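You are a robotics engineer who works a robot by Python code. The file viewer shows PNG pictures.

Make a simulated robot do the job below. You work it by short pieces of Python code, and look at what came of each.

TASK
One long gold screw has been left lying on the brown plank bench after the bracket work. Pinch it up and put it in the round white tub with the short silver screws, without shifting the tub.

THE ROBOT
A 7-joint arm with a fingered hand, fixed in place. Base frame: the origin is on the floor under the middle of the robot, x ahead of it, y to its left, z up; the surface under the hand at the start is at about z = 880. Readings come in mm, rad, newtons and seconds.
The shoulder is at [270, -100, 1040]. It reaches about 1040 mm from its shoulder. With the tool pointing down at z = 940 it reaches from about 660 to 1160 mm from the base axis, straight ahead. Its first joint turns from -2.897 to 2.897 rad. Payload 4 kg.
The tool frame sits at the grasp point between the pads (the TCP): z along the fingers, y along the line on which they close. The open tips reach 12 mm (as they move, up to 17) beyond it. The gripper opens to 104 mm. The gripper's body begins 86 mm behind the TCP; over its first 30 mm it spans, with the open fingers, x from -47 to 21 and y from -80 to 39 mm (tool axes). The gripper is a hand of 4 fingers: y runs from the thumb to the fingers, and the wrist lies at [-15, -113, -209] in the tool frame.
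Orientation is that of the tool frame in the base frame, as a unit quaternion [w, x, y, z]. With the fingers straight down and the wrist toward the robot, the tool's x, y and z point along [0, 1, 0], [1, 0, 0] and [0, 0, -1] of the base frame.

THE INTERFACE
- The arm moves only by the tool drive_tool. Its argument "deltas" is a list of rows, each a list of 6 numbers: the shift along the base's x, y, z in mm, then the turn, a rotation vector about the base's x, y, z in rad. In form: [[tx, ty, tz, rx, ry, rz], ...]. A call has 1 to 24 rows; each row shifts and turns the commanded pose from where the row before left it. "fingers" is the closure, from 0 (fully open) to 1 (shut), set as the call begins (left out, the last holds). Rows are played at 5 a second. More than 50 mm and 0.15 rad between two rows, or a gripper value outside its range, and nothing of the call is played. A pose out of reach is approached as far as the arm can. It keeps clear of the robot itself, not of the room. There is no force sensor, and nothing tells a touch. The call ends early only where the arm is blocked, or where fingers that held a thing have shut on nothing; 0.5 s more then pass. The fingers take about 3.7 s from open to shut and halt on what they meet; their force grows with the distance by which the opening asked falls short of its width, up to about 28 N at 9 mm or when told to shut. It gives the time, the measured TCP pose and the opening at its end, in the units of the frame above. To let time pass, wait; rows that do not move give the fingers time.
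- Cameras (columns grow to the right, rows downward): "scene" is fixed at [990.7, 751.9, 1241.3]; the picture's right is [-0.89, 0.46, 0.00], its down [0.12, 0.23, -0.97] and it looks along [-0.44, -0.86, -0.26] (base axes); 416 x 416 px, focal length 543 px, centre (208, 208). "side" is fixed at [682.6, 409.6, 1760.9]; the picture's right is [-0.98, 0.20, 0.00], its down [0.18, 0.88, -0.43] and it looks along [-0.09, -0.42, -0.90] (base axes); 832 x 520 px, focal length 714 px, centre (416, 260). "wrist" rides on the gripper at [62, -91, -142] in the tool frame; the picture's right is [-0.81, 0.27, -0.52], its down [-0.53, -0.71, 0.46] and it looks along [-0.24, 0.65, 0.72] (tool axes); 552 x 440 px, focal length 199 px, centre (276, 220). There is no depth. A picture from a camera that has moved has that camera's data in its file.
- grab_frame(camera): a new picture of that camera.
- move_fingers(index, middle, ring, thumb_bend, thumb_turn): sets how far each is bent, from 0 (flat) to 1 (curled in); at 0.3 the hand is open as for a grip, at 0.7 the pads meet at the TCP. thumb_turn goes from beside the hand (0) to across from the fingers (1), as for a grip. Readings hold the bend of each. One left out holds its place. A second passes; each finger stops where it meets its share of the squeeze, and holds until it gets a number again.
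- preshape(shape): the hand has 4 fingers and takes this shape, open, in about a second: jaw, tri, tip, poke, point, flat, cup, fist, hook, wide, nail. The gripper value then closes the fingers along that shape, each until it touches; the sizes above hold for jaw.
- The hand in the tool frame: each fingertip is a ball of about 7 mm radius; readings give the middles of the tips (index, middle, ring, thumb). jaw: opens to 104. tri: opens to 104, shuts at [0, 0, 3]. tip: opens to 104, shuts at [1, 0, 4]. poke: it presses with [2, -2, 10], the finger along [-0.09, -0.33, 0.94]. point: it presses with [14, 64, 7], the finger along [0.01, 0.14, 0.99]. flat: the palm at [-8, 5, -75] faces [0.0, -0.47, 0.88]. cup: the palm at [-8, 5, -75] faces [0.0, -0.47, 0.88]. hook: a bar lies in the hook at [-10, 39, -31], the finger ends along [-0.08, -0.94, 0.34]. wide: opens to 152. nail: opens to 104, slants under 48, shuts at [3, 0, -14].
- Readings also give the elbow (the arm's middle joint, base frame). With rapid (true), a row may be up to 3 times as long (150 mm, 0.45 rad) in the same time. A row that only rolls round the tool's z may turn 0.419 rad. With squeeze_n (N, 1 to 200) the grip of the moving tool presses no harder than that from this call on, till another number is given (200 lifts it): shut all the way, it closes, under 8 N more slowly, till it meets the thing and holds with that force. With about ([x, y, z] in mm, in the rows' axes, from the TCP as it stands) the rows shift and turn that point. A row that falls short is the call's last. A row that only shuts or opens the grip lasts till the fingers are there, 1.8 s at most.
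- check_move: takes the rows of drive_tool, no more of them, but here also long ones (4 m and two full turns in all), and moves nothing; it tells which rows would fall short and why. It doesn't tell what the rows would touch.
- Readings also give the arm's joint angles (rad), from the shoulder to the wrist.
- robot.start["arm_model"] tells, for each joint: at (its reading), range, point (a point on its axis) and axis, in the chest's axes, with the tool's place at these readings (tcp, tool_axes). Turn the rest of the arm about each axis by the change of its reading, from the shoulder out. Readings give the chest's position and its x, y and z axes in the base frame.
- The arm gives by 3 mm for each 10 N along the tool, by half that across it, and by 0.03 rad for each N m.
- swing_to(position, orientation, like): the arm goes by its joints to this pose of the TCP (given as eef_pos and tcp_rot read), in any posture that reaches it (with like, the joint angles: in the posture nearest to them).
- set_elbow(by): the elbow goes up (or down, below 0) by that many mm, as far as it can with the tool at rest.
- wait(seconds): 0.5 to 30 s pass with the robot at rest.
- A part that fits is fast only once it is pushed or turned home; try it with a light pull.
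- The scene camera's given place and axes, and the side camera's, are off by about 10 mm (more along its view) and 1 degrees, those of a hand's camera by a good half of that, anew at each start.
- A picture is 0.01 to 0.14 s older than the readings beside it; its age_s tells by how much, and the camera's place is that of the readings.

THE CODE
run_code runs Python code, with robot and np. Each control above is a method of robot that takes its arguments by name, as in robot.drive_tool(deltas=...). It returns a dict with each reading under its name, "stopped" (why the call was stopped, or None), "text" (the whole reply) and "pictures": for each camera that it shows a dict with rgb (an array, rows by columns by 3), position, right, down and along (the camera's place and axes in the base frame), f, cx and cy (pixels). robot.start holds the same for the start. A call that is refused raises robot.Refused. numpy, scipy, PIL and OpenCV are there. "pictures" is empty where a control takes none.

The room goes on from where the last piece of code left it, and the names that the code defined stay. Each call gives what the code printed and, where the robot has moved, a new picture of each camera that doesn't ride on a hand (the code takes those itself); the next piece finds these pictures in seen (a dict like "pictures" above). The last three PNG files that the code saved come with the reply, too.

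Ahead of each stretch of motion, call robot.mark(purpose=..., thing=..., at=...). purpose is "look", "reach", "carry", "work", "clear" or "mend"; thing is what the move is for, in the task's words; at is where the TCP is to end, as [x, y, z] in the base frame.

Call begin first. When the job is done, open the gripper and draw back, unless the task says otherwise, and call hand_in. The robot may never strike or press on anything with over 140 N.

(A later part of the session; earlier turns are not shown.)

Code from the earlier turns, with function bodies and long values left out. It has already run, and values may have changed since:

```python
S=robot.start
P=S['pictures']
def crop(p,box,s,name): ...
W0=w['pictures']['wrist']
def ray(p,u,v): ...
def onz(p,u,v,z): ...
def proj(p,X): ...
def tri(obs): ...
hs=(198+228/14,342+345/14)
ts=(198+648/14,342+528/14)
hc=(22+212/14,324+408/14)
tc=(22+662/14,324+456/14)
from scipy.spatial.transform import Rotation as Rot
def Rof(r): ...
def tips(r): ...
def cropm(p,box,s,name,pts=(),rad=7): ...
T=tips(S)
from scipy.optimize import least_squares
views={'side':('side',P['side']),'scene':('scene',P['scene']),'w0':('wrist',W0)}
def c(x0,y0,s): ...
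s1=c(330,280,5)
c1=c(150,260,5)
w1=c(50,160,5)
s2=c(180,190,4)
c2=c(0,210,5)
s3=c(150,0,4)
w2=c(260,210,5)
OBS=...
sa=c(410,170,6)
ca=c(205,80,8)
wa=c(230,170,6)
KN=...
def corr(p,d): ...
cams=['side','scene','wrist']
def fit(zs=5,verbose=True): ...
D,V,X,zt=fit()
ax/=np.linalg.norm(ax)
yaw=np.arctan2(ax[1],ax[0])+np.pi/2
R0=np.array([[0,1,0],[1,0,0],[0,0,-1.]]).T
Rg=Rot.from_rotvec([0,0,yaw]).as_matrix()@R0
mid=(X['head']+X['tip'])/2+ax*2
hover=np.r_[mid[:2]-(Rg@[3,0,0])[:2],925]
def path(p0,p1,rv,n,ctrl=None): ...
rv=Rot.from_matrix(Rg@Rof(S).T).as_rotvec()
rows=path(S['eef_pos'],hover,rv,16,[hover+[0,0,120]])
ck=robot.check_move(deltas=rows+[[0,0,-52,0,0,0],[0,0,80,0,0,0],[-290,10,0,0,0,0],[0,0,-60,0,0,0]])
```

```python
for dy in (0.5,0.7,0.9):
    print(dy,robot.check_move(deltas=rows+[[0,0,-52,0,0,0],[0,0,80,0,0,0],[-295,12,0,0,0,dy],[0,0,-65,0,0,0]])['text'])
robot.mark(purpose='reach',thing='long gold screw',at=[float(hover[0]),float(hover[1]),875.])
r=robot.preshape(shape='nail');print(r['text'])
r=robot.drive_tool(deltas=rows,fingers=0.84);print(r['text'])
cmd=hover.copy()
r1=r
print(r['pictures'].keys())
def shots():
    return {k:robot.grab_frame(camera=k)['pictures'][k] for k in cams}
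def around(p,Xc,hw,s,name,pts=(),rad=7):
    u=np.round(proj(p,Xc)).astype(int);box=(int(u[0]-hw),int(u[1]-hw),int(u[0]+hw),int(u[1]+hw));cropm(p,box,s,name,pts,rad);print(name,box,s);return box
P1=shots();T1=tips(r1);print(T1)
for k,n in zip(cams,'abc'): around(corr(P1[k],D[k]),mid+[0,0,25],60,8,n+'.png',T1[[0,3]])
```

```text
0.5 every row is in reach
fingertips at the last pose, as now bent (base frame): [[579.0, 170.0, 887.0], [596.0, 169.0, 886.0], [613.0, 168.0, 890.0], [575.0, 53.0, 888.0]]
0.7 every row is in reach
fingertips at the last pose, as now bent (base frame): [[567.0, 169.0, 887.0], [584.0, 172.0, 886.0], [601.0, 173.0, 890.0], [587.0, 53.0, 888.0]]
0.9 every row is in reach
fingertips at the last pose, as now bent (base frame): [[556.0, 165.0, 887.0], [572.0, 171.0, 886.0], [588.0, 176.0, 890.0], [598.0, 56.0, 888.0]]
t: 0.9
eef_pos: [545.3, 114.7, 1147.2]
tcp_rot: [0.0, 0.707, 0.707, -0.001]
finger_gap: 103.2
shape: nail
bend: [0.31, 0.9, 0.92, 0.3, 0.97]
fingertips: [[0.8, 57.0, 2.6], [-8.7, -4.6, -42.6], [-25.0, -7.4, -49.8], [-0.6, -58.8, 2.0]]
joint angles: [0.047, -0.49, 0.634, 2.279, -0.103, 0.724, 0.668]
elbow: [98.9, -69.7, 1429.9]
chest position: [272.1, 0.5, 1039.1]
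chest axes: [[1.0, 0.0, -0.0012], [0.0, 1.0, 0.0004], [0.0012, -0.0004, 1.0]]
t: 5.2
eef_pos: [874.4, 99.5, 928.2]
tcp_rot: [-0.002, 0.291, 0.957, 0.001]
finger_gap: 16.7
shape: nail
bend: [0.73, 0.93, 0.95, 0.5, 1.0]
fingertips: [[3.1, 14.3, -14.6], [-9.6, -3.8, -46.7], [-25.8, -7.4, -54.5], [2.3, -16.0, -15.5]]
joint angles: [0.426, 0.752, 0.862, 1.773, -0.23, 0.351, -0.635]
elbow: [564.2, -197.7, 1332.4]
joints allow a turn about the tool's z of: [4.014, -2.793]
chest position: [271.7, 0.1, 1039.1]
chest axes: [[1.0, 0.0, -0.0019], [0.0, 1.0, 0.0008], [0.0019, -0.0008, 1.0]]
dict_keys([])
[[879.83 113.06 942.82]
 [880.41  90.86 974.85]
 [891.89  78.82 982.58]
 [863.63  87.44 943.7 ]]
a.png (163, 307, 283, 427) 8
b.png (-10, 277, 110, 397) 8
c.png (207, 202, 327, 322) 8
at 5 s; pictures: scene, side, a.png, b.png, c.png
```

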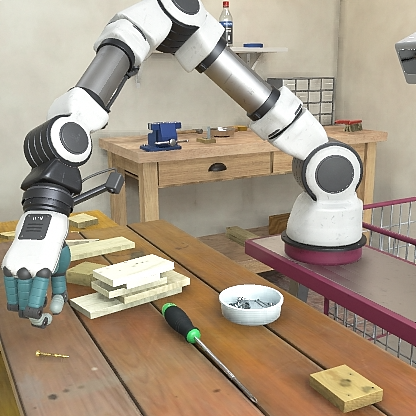

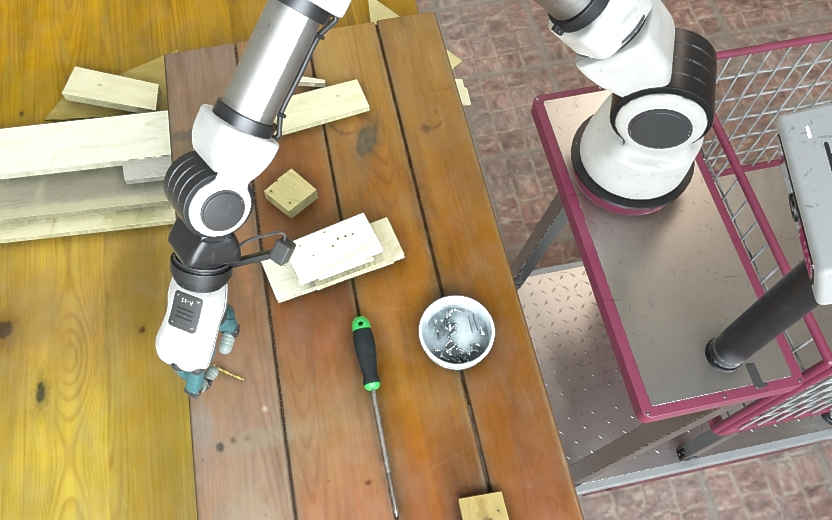

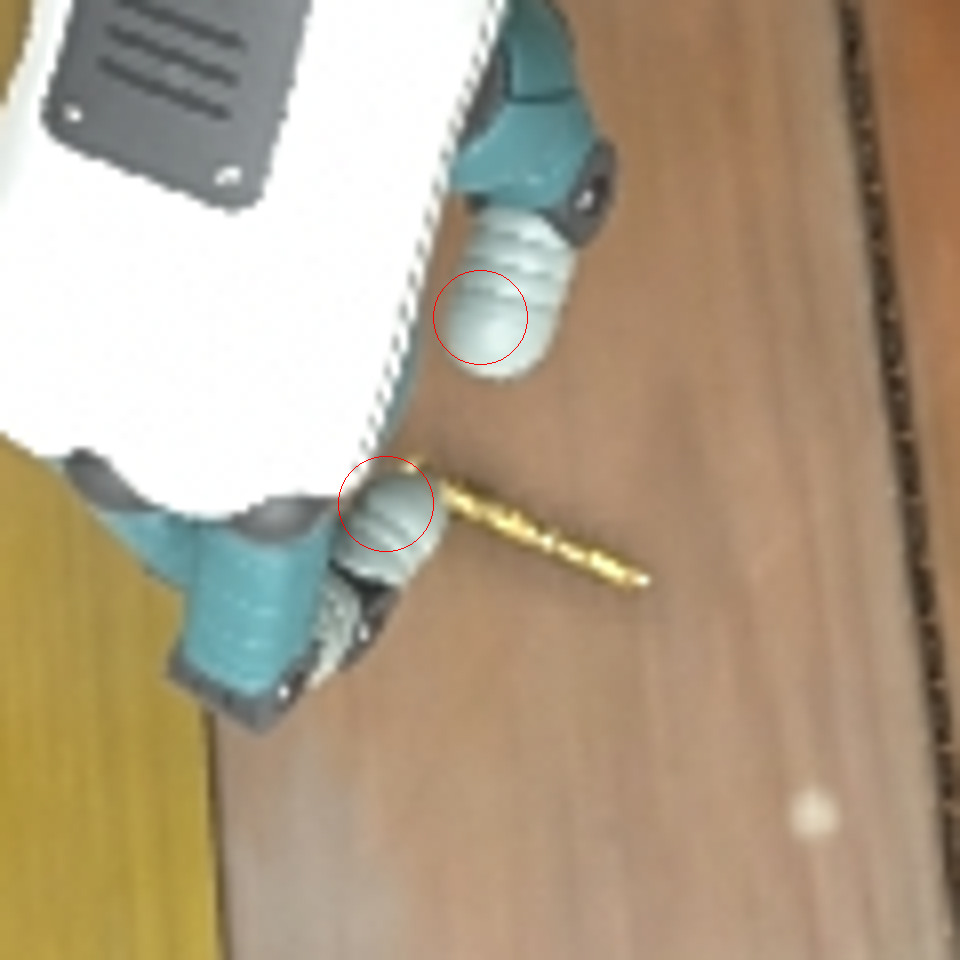

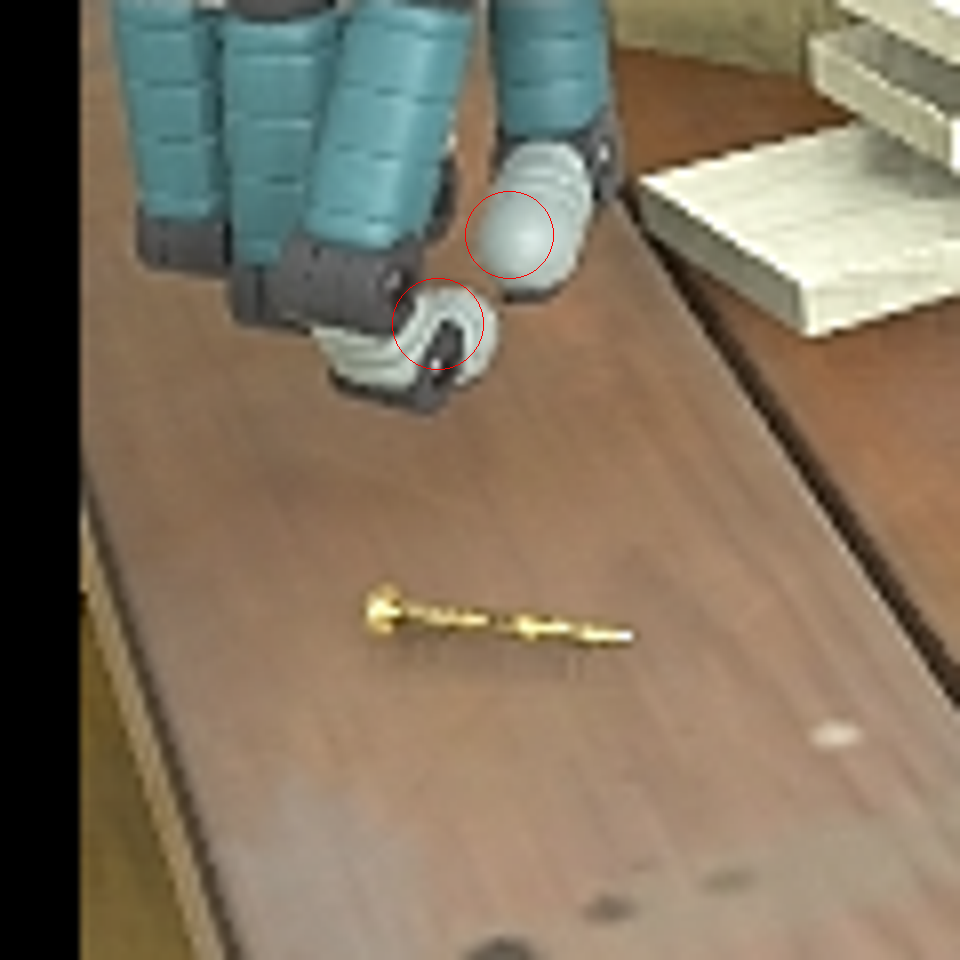

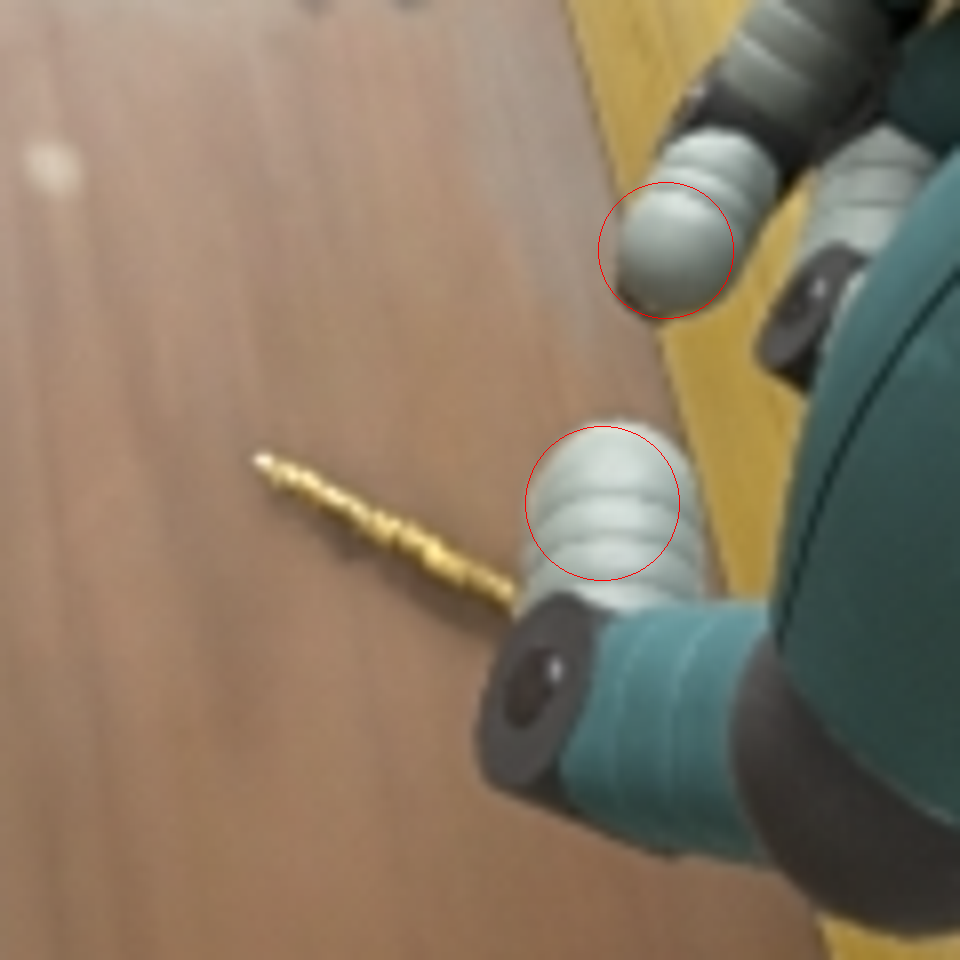

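```python
W1=P1['wrist']
cw=corr(W1,D['wrist'])
cropm(cw,(0,100,300,440),4,'a.png',[X[n] for n in X if not n.startswith('T_g')],1.5)
for n in X: print(n,(proj(cw,X[n])-[0,100])*4)
cropm(corr(P1['scene'],D['scene']),(15,285,75,335),18,'b.png')
cropm(corr(P1['side'],D['side']),(185,325,250,400),14,'c.png')
print(W1['position'],np.array(r1['eef_pos'])+Rof(r1)@[62,-91,-142],Rof(r1).T@(W1['position']-r1['eef_pos']),Rof(S).T@(W0['position']-S['eef_pos']))
```

```text
Traceback (most recent call last):
  File "code9", line 4, in <module>
    cropm(cw,(0,100,300,440),4,'a.png',[X[n] for n in X if not n.startswith('T_g')],1.5)
    ~~~~~^^^^^^^^^^^^^^^^^^^^^^^^^^^^^^^^^^^^^^^^^^^^^^^^^^^^^^^^^^^^^^^^^^^^^^^^^^^^^^^
  File "code3", line 13, in cropm
    d.ellipse([u[0]-r,u[1]-r,u[0]+r,u[1]+r],outline=(255,0,0))
    ~~~~~~~~~^^^^^^^^^^^^^^^^^^^^^^^^^^^^^^^^^^^^^^^^^^^^^^^^^
ValueError: x1 must be greater than or equal to x0
at 5 s; pictures: none, as the robot has not moved
```

```python
vis=[n for n in X if (X[n]-cw['position'])@cw['along']>20]
cropm(cw,(0,100,300,440),4,'a.png',[X[n] for n in vis],1.5)
for n in vis: print(n,(proj(cw,X[n])-[0,100])*4)
cropm(corr(P1['scene'],D['scene']),(15,285,75,335),18,'b.png')
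cropm(corr(P1['side'],D['side']),(185,325,250,400),14,'c.png')
print(W1['position'],np.array(r1['eef_pos'])+Rof(r1)@[62,-91,-142],Rof(r1).T@(W1['position']-r1['eef_pos']),Rof(S).T@(W0['position']-S['eef_pos']))
```

```text
head [1086.89  711.36]
tip [940.   635.96]
T_knot [310.51  37.72]
bA [-475.99 -394.68]
bB [-1182.85  -636.81]
bC [-854.46 -762.07]
bD [-295.42 -525.02]
bh [-921.69 -636.22]
tub [-6745.63  1041.37]
hh [-456.37 1027.19]
T_white [836.89 485.08]
T_dark [1014.92  389.8 ]
T_dark2 [969.83 399.36]
[ 773.5   59.5 1069.9] [ 772.7    57.98 1070.4 ] [  62.18  -89.29 -141.49] [  64.4   -89.8  -143.56]
at 5 s; pictures: a.png, b.png, c.png
```

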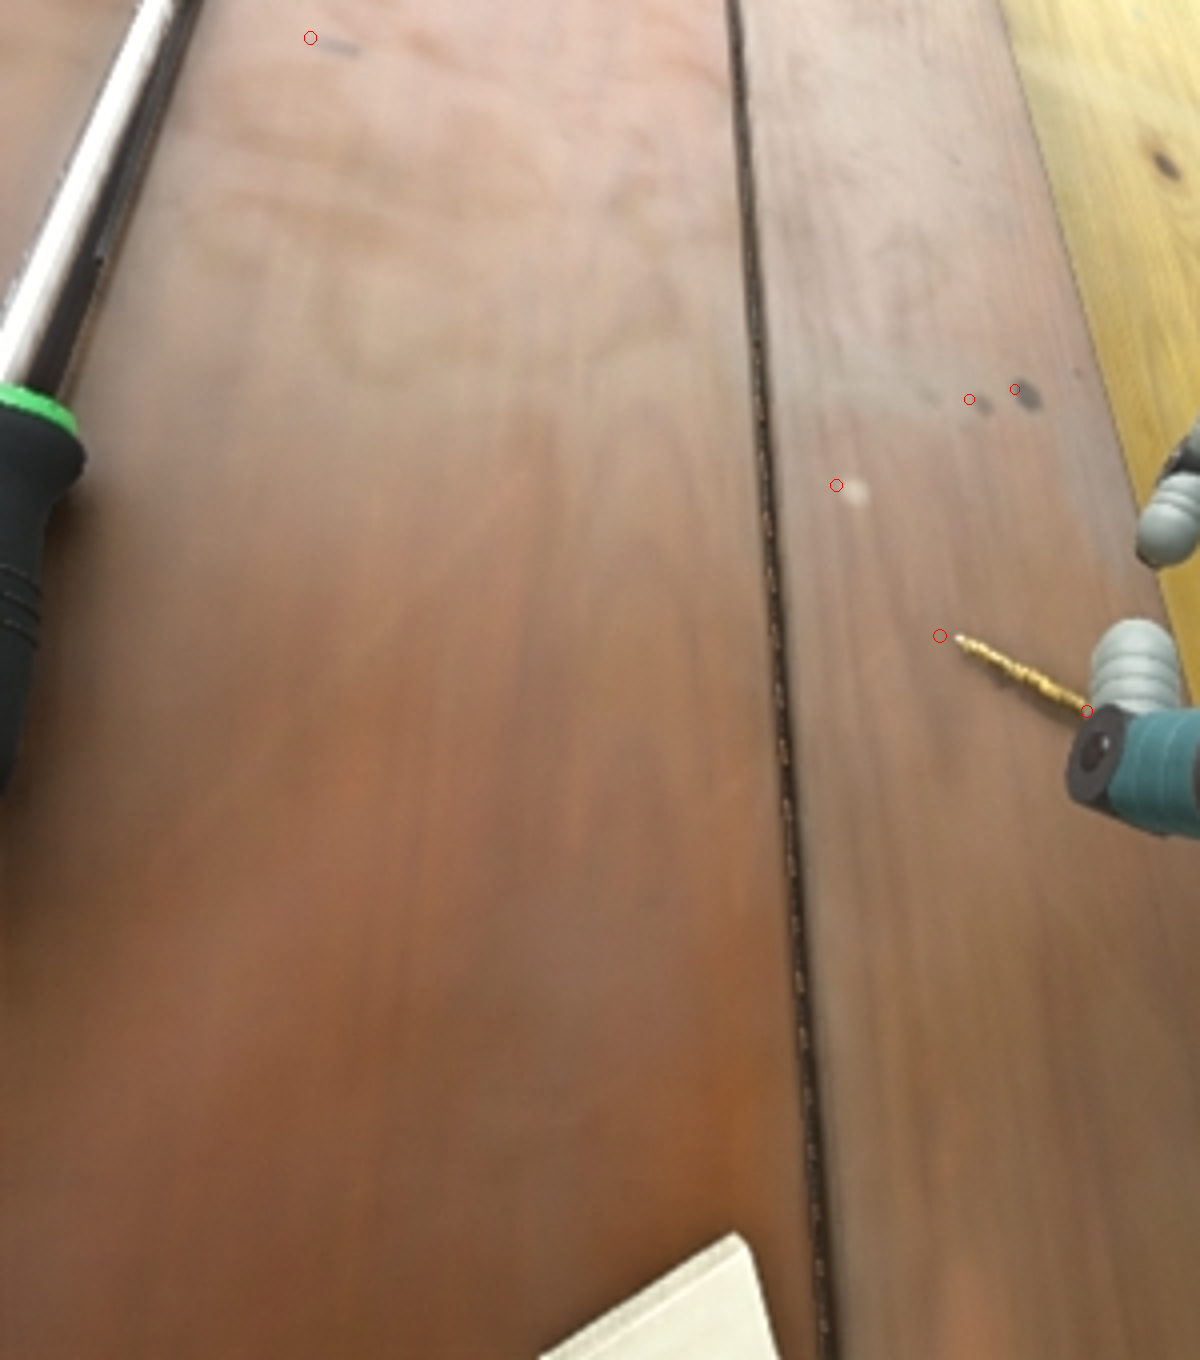

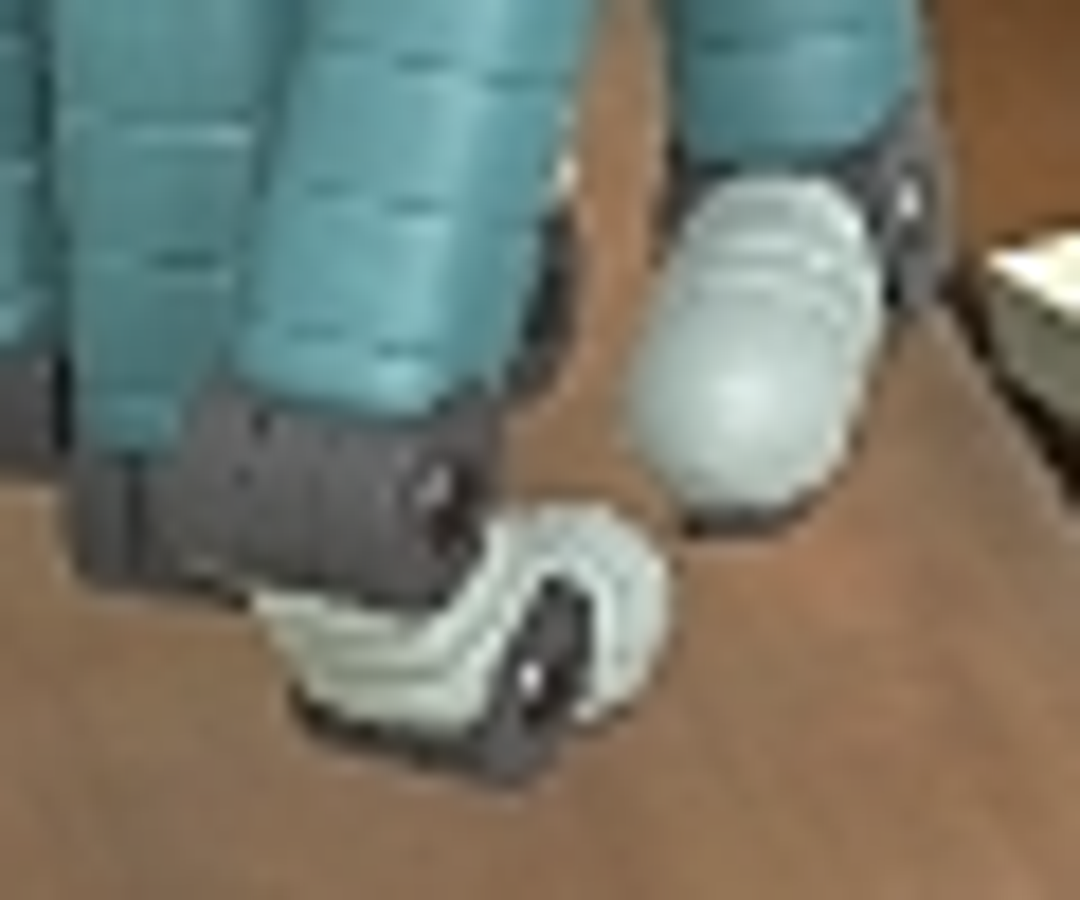

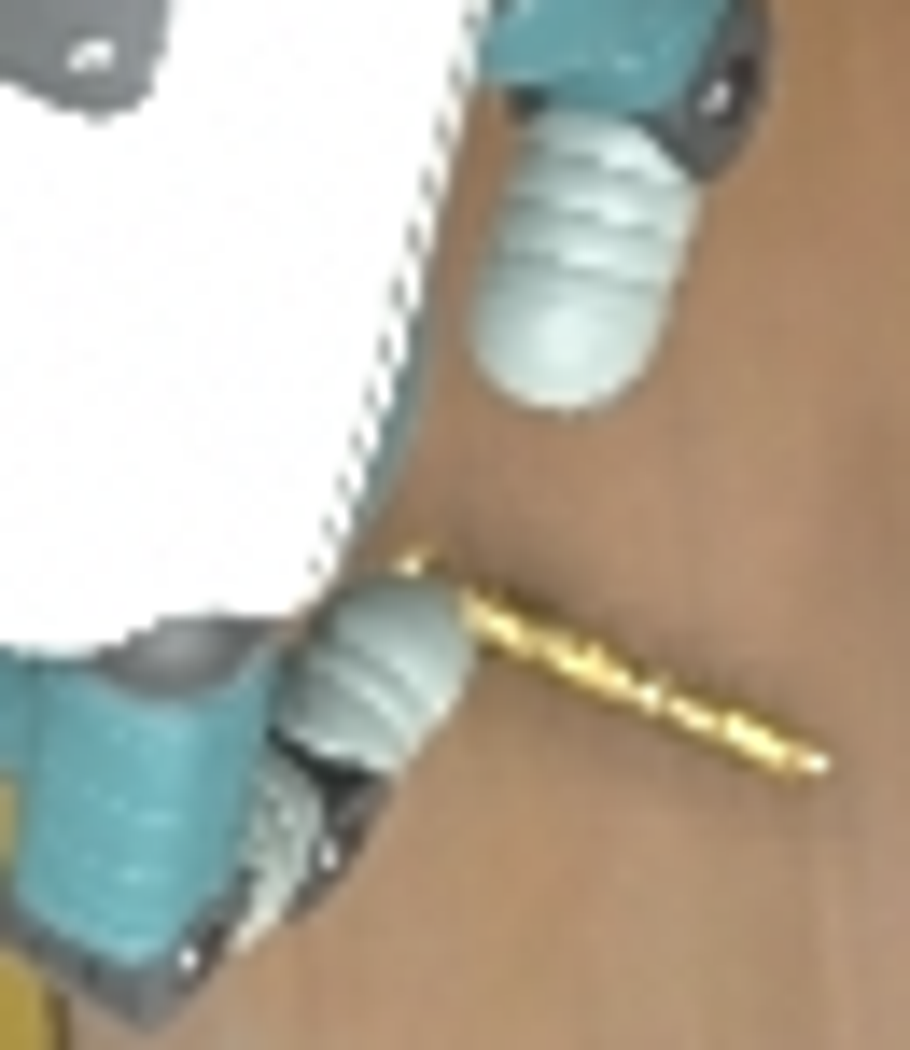

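```python
views['w1']=('wrist',W1)
wb=c(0,100,4);wc=c(207,202,8);cb=c(15,285,18);sb=c(185,325,14)
OBS['tip']['w1']=wc(252,456)
OBS['T_white']['w1']=wc(53,168)
OBS['T_dark']['w1']=wb(1028,395)
OBS['T_dark2']['w1']=wb(984,405)
OBS['T_knot']['w1']=wb(338,48)+(1.,)
KN0=list(KN)
KN=[(k,Xk,uv,s*2.5) for k,Xk,uv,s in KN0]+[('side',T1[3],sb(566,322),.7),('side',T1[0],sb(398,655),.7),('scene',T1[3],cb(738,408),.6),('scene',T1[0],cb(577,598),.7),('w1',T1[0],wc(679,252),.7),('w1',T1[3],wc(612,502),.8)]
def fit(zs=5,verbose=True,pose_sd={}):
    names=list(OBS);wv=[k for k in views if views[k][0]=='wrist']
    X0=[tri([(views[k][1],*uv[:2]) for k,uv in OBS[n].items()])[0] for n in names]
    nx=3*len(names)
    x0=np.r_[np.zeros(18),880,np.ravel(X0),np.zeros(6*len(wv))]
    def res(x,rep=False):
        D={k:x[6*i:6*i+6] for i,k in enumerate(cams)};z=x[18];X=x[19:19+nx].reshape(-1,3);E=x[19+nx:].reshape(-1,6)
        V={k:corr(p,D[cn]) for k,(cn,p) in views.items()}
        r=[]
        for k,e in zip(wv,E):
            V[k]=corr(V[k],e);r+=list(e/(pose_sd.get(k,1)*np.array([1,1,1,.003,.003,.003])))
        for k in cams:
            m=.55 if k=='wrist' else 1
            r+=list(D[k]/(m*np.array([7,7,12,.012,.012,.012])))
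        r.append((z-880)/zs)
        for n,Xi in zip(names,X):
            e=[]
            for k,uv in OBS[n].items():
                ee=proj(V[k],Xi)-uv[:2];e.append((k,ee));r+=list(ee/(uv[2] if len(uv)>2 else (1.5 if n=='tub' else .4)))
            if n.startswith('T_'): r.append((Xi[2]-z)/.5)
            if rep and verbose: print(n,Xi,*e)
        for k,Xk,uv,s in KN:
            ee=proj(V[k],Xk)-uv;r+=list(ee/s)
            if rep and verbose: print(k,ee)
        if rep: print(E);return D,V,dict(zip(names,X)),z
        return np.array(r)
    o=least_squares(res,x0,x_scale='jac')
    C=np.linalg.inv(o.jac.T@o.jac);sd=np.sqrt(np.diag(C))
    out=res(o.x,True);print('z',out[3],sd[18],'head sd',sd[19:22],'cost',o.cost)
    for k in cams: print(k,out[0][k][:3],np.degrees(out[0][k][3:]))
    return out
D,V,X,zt=fit(pose_sd={'w0':2})
m1=(T1[0]+T1[3])/2
print('tips mid',m1,'head/tip rel (tool)',Rof(r1).T@(X['head']-m1),Rof(r1).T@(X['tip']-m1))
```

```text
head [891.51  87.34 886.05] ('side', array([-0.16,  0.12])) ('scene', array([0.24, 0.08])) ('w0', array([0.48, 0.07]))
tip [856.17 111.49 883.66] ('side', array([0.15, 0.22])) ('scene', array([ 0.3 , -0.08])) ('w0', array([-0.31, -0.25])) ('w1', array([0.36, 0.3 ]))
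T_knot [726.14 265.64 881.27] ('side', array([-0.02,  0.15])) ('scene', array([-0.  , -0.17])) ('w0', array([0.12, 0.08])) ('w1', array([-0.03, -0.19]))
bA [626.2  307.19 894.43] ('side', array([-0.19, -0.2 ])) ('scene', array([0.08, 0.04])) ('w0', array([-0.25, -0.06]))
bB [575.73 308.78 893.94] ('side', array([-0.13, -0.25])) ('scene', array([-0.03,  0.09])) ('w0', array([-0.32, -0.11]))
bC [575.51 369.51 894.45] ('scene', array([-0.11,  0.01])) ('w0', array([-0.11,  0.02]))
bD [627.3  367.69 894.3 ] ('scene', array([0.06, 0.  ])) ('w0', array([ 0.07, -0.02]))
bh [584.98 328.83 894.57] ('side', array([-0.03,  0.23])) ('scene', array([ 0.01, -0.12])) ('w0', array([0.13, 0.22]))
tub [582.02 111.02 904.42] ('side', array([ 0.64, -0.77])) ('scene', array([0.66, 0.84])) ('w0', array([ 0.71, -1.43]))
hh [700.31  75.85 907.26] ('side', array([0.04, 0.1 ])) ('w0', array([0.19, 0.04]))
T_white [835.95 152.28 881.45] ('side', array([ 0.03, -0.14])) ('scene', array([-0.18,  0.08])) ('w0', array([0.05, 0.15])) ('w1', array([-0.08, -0.18]))
T_dark [893.91 188.04 881.64] ('side', array([0.09, 0.  ])) ('scene', array([-0.08,  0.08])) ('w0', array([-0.03,  0.01])) ('w1', array([-0.01,  0.06]))
T_dark2 [877.78 182.73 881.55] ('side', array([0.04, 0.17])) ('scene', array([-0.02,  0.03])) ('w0', array([0.39, 0.16])) ('w1', array([-0.05,  0.  ]))
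T_g1 [ 587.44 -438.53  881.45] ('side', array([-0.  , -0.05])) ('scene', array([0.09, 0.02])) ('w0', array([ 0.01, -0.08]))
T_g2 [ 700.68 -439.99  881.37] ('side', array([-0.06,  0.15])) ('scene', array([-0.08, -0.31])) ('w0', array([-0.  ,  0.19]))
T_g3 [ 815.   -441.14  881.56] ('side', array([-0.15,  0.15])) ('scene', array([-0.07, -0.08])) ('w0', array([-0.08,  0.5 ]))
T_k2 [ 552.19 -219.16  881.47] ('side', array([ 0.24, -0.2 ])) ('scene', array([0.12, 0.25])) ('w0', array([ 0.15, -0.41]))
pl [ 637.27 -322.35  893.16] ('side', array([ 0.21, -0.13])) ('scene', array([-0.1 ,  0.06])) ('w0', array([-0.07, -0.24]))
side [1.08 0.4 ]
side [ 0.09 -0.06]
scene [0.11 0.89]
scene [-0.4   0.47]
scene [0.65 0.77]
w0 [-1.09  0.98]
w0 [-1.71  1.24]
w0 [ 0.16 -2.72]
side [-0.36 -0.14]
side [ 0.03 -0.67]
scene [-0.41 -0.35]
scene [-0.14  0.21]
w1 [-0.74 -0.05]
w1 [ 0.05 -0.27]
[[ 0.72  0.15  0.44 -0.    0.    0.  ]
 [-0.29  0.19  0.02 -0.   -0.   -0.  ]]
z 881.4683847441765 0.677227787328746 head sd [0.54 0.78 0.9 ] cost 17.94701774762774
side [-11.99  -2.38   4.89] [ 0.17 -0.12  0.22]
scene [5.15 3.68 5.69] [0.53 0.2  0.9 ]
wrist [-1.58  3.4   5.5 ] [-0.18  0.08  0.11]
tips mid [871.73 100.25 943.26] head/tip rel (tool) [-23.87   0.24  57.11] [18.92  0.63 59.69]
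at 5 s; pictures: none, as the robot has not moved
```

```python
d=Rof(r1)@[-4,0.4,0];d[2]=(zt+4.7)-m1[2]
print(d)
robot.mark(purpose='reach',thing='long gold screw',at=(np.array(r1['eef_pos'])+d).tolist())
fr=np.array([.08,.2,.25,.2,.12,.07,.045,.035]);fx=np.array([.2,.35,.3,.15,0,0,0,0])
rows=[[d[0]*a,d[1]*a,d[2]*b,0,0,0] for a,b in zip(fx,fr)]
r2=robot.drive_tool(deltas=rows);print(r2['text'])
print('expected',np.array(r1['eef_pos'])+d)
P2=shots();T2=tips(r2);print(T2)
mid=(X['head']+X['tip'])/2
for k,n in zip(cams,'abc'): around(corr(P2[k],D[k]),mid+[0,0,5],40,12,n+'.png',T2[[0,3]])
```

```text
[  3.55  -1.89 -57.09]
t: 7.2
eef_pos: [878.1, 96.7, 873.0]
tcp_rot: [-0.002, 0.291, 0.957, 0.002]
finger_gap: 16.9
shape: nail
bend: [0.73, 0.93, 0.95, 0.5, 1.0]
fingertips: [[3.1, 14.3, -14.6], [-9.6, -3.8, -46.7], [-25.8, -7.4, -54.5], [3.0, -16.5, -15.5]]
joint angles: [0.387, 0.834, 0.799, 1.784, -0.265, 0.26, -0.651]
elbow: [589.6, -197.0, 1304.5]
joints allow a turn about the tool's z of: [4.014, -2.793]
chest position: [271.4, -0.0, 1039.2]
chest axes: [[1.0, 0.0, -0.0017], [0.0, 1.0, 0.0009], [0.0017, -0.0009, 1.0]]
expected [877.95  97.61 871.11]
[[883.52 110.23 887.65]
 [884.08  87.97 919.64]
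 [895.56  75.92 927.35]
 [866.46  84.59 888.47]]
a.png (188, 332, 268, 412) 12
b.png (13, 311, 93, 391) 12
c.png (246, 207, 326, 287) 12
at 7 s; pictures: scene, side, a.png, b.png, c.png
```

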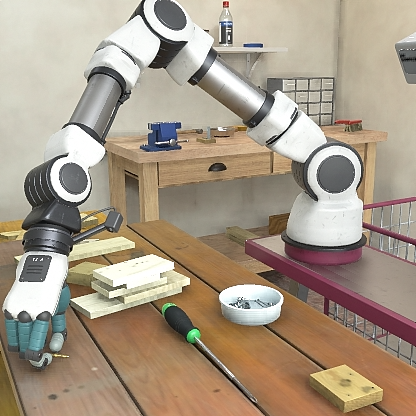

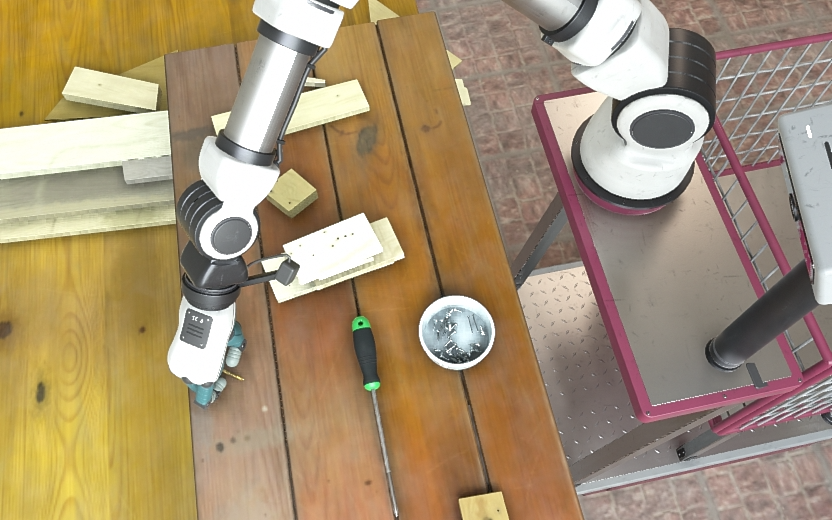

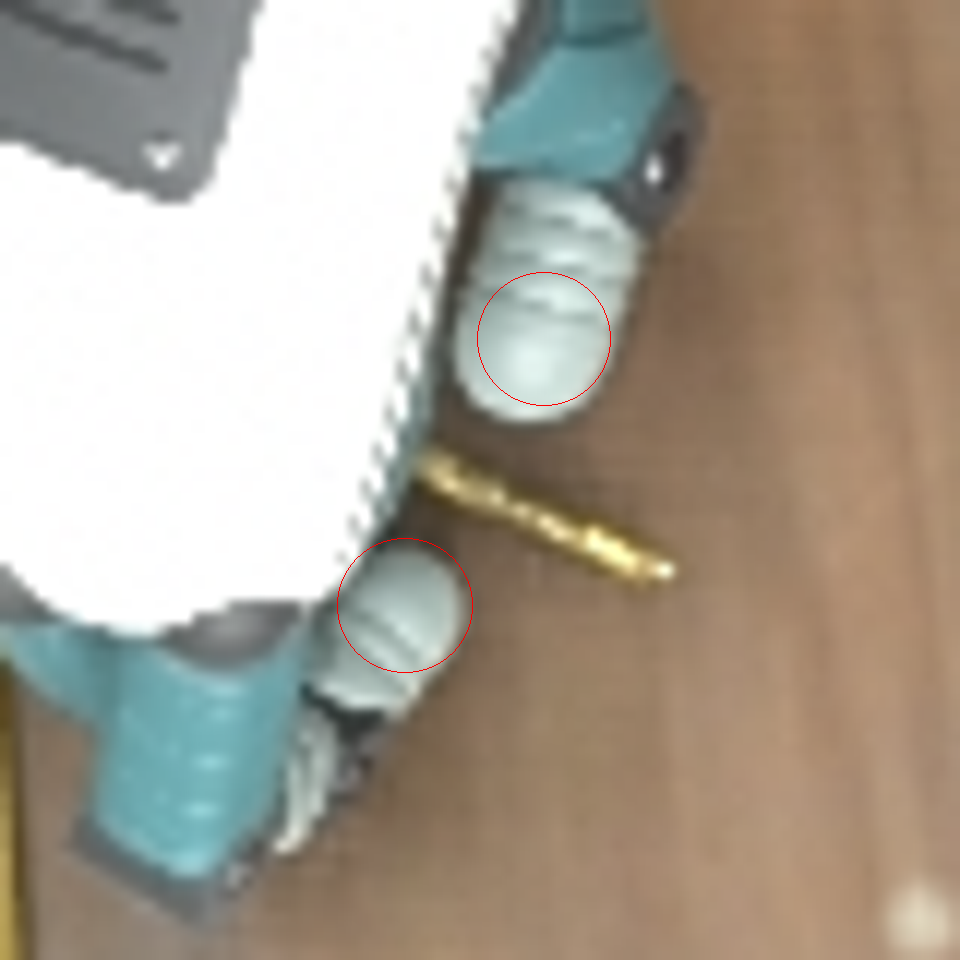

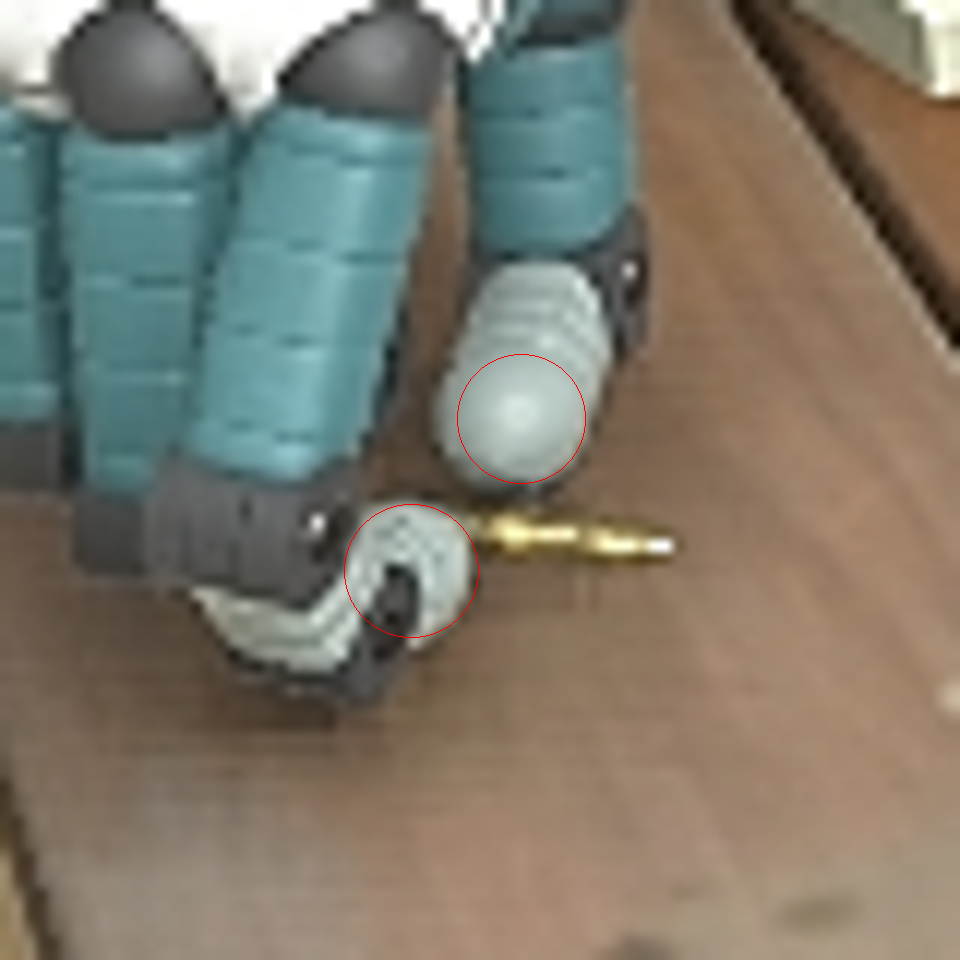

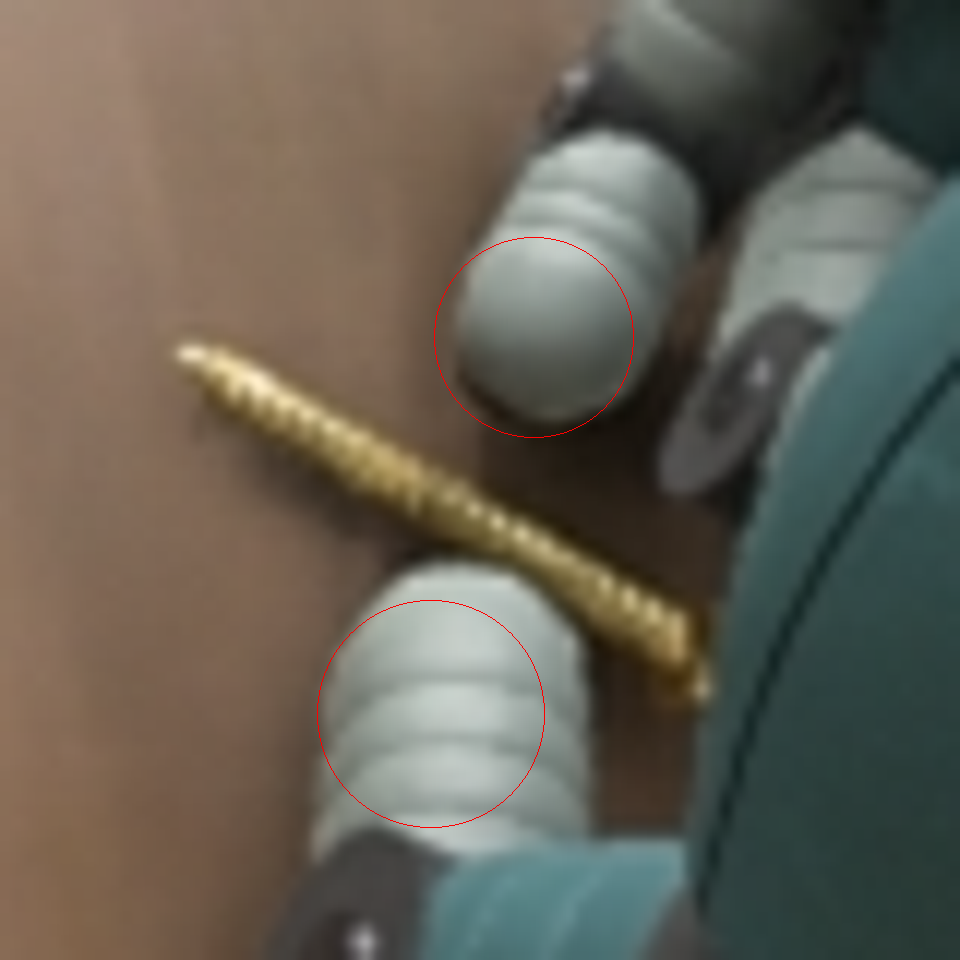

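```python
r3=robot.drive_tool(deltas=[[0]*6],fingers=1.0,squeeze_n=5);print(r3['text'])
P3=shots();T3=tips(r3);print(T3)
for k,n in zip(cams,'abc'): around(corr(P3[k],D[k]),mid+[0,0,5],40,12,n+'.png')
```

```text
t: 8.9
eef_pos: [878.1, 97.1, 872.6]
tcp_rot: [-0.002, 0.291, 0.957, 0.002]
finger_gap: 2.5
shape: nail
bend: [0.77, 0.96, 0.98, 1.0, 1.0]
fingertips: [[4.0, 4.5, -15.3], [-8.0, -4.9, -51.8], [-24.7, -6.8, -60.1], [2.8, -10.4, -15.2]]
joint angles: [0.387, 0.834, 0.799, 1.784, -0.265, 0.258, -0.651]
elbow: [589.6, -197.0, 1304.5]
joints allow a turn about the tool's z of: [4.014, -2.793]
chest position: [271.6, 0.1, 1039.1]
chest axes: [[1.0, 0.0, -0.0018], [0.0, 1.0, 0.0008], [0.0018, -0.0008, 1.0]]
[[877.32 102.99 887.93]
 [882.16  88.32 924.35]
 [894.99  77.4  932.56]
 [870.02  89.94 887.79]]
a.png (188, 332, 268, 412) 12
b.png (13, 311, 93, 391) 12
c.png (246, 207, 326, 287) 12
at 9 s; pictures: scene, side, a.png, b.png, c.png
```

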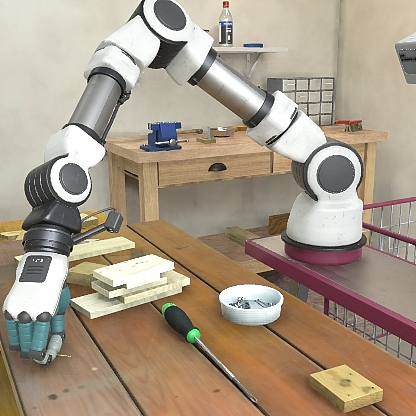

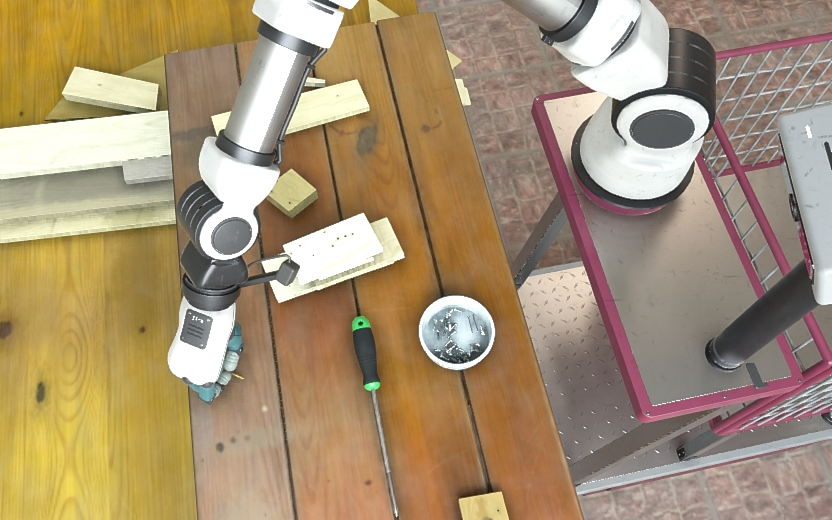

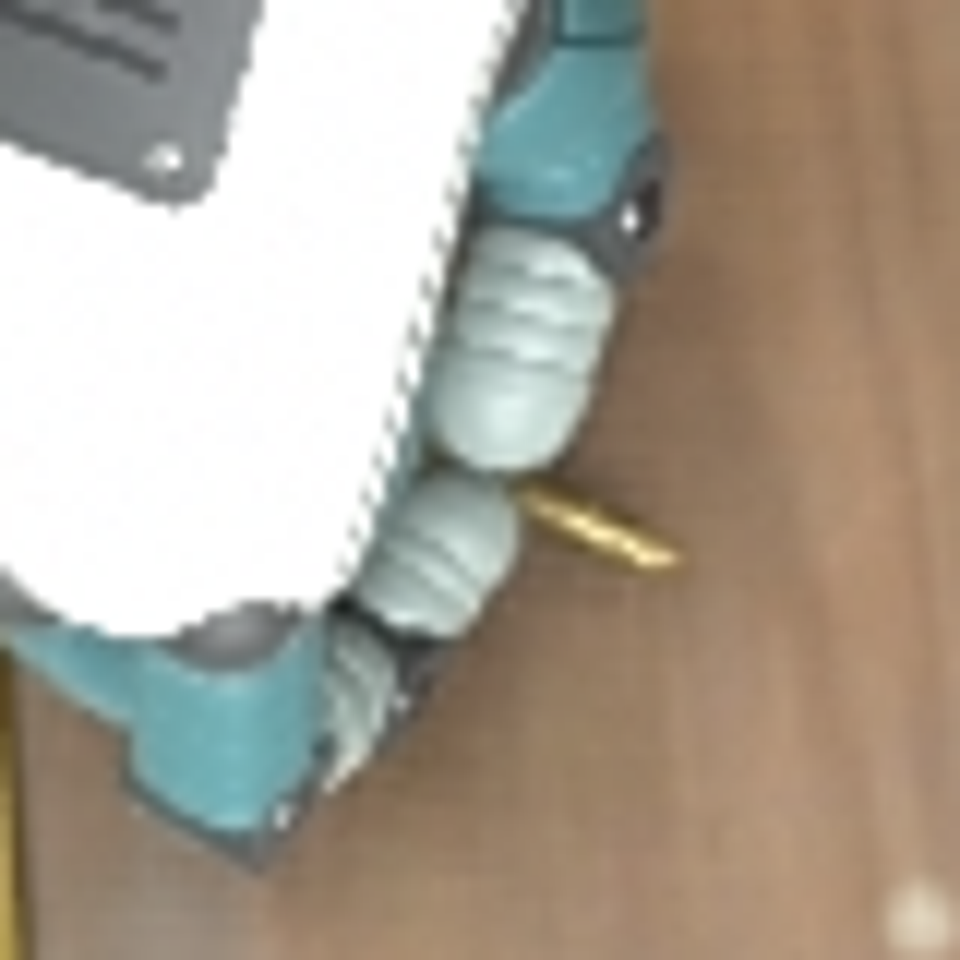

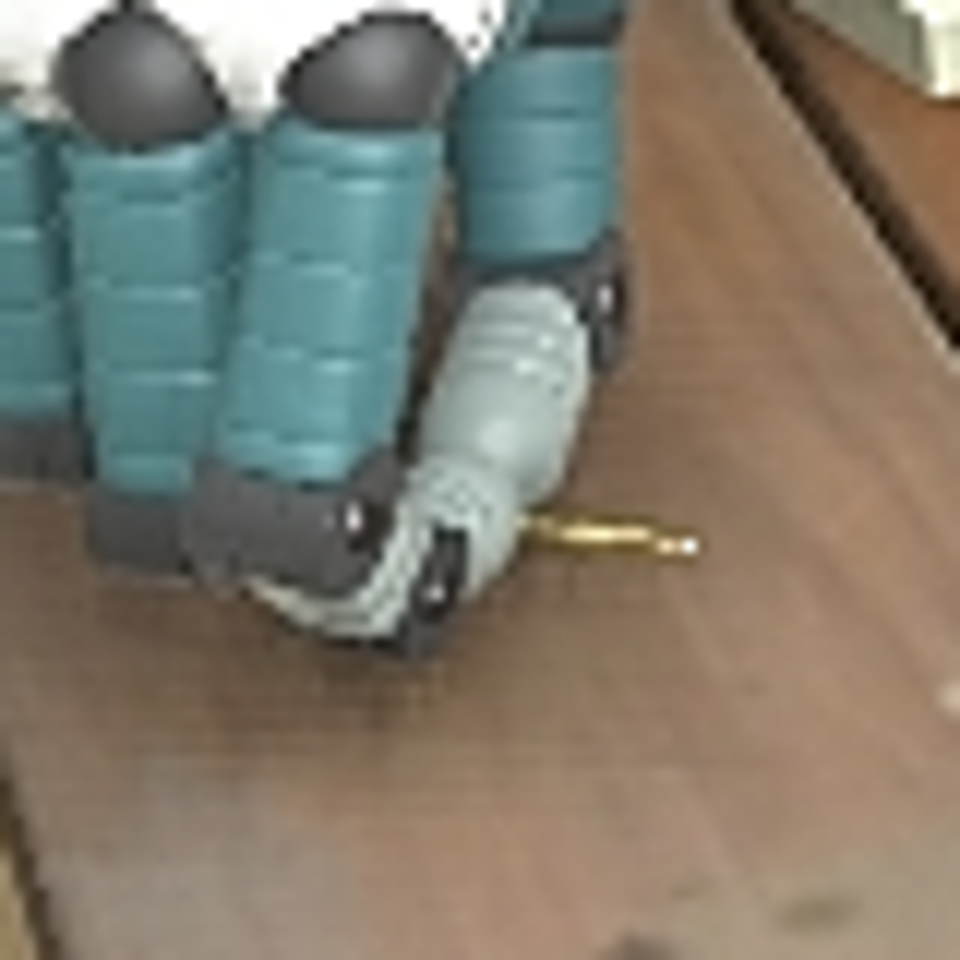

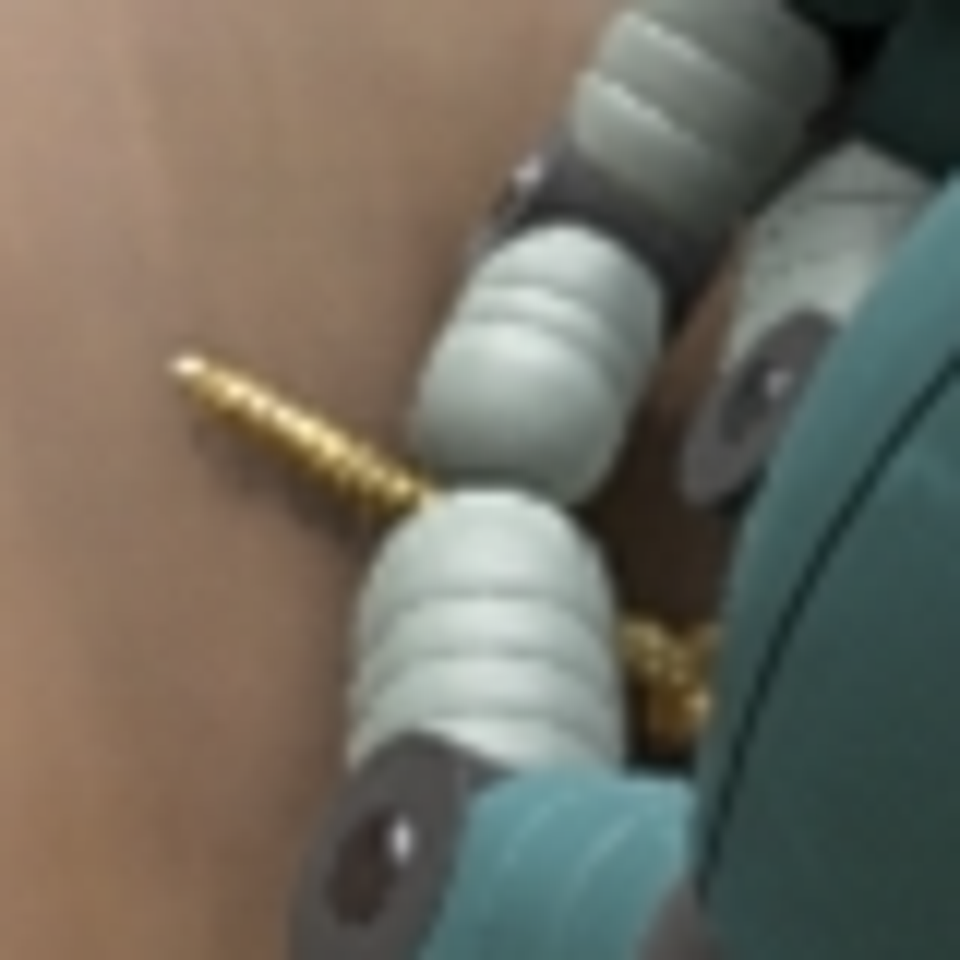

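```python
robot.mark(purpose='carry',thing='long gold screw',at=[878.,97.,903.])
r4=robot.drive_tool(deltas=[[0,0,8,0,0,0]]*4);print(r4['text'])
P4=shots();T4=tips(r4);print(T4)
for k,n in zip(cams,'abc'): around(corr(P4[k],D[k]),(T4[0]+T4[3])/2-[0,0,5],40,12,n+'.png')
```

```text
t: 10.2
eef_pos: [878.9, 97.8, 902.2]
tcp_rot: [-0.002, 0.291, 0.957, 0.001]
finger_gap: 0.0
shape: nail
bend: [0.77, 0.99, 1.0, 0.5, 1.0]
fingertips: [[4.4, 4.5, -14.1], [-8.0, -3.4, -57.0], [-24.1, -4.8, -63.5], [1.6, -10.4, -14.7]]
joint angles: [0.408, 0.791, 0.834, 1.773, -0.246, 0.314, -0.644]
elbow: [575.9, -200.8, 1319.8]
joints allow a turn about the tool's z of: [4.014, -2.793]
chest position: [271.7, -0.0, 1039.1]
chest axes: [[1.0, 0.0, -0.0019], [0.0, 1.0, 0.0008], [0.0019, -0.0008, 1.0]]
[[877.8  103.94 916.32]
 [883.84  90.35 959.16]
 [896.45  80.2  965.59]
 [871.83  90.01 916.9 ]]
a.png (183, 325, 263, 405) 12
b.png (10, 295, 90, 375) 12
c.png (242, 213, 322, 293) 12
at 10 s; pictures: scene, side, a.png, b.png, c.png
```

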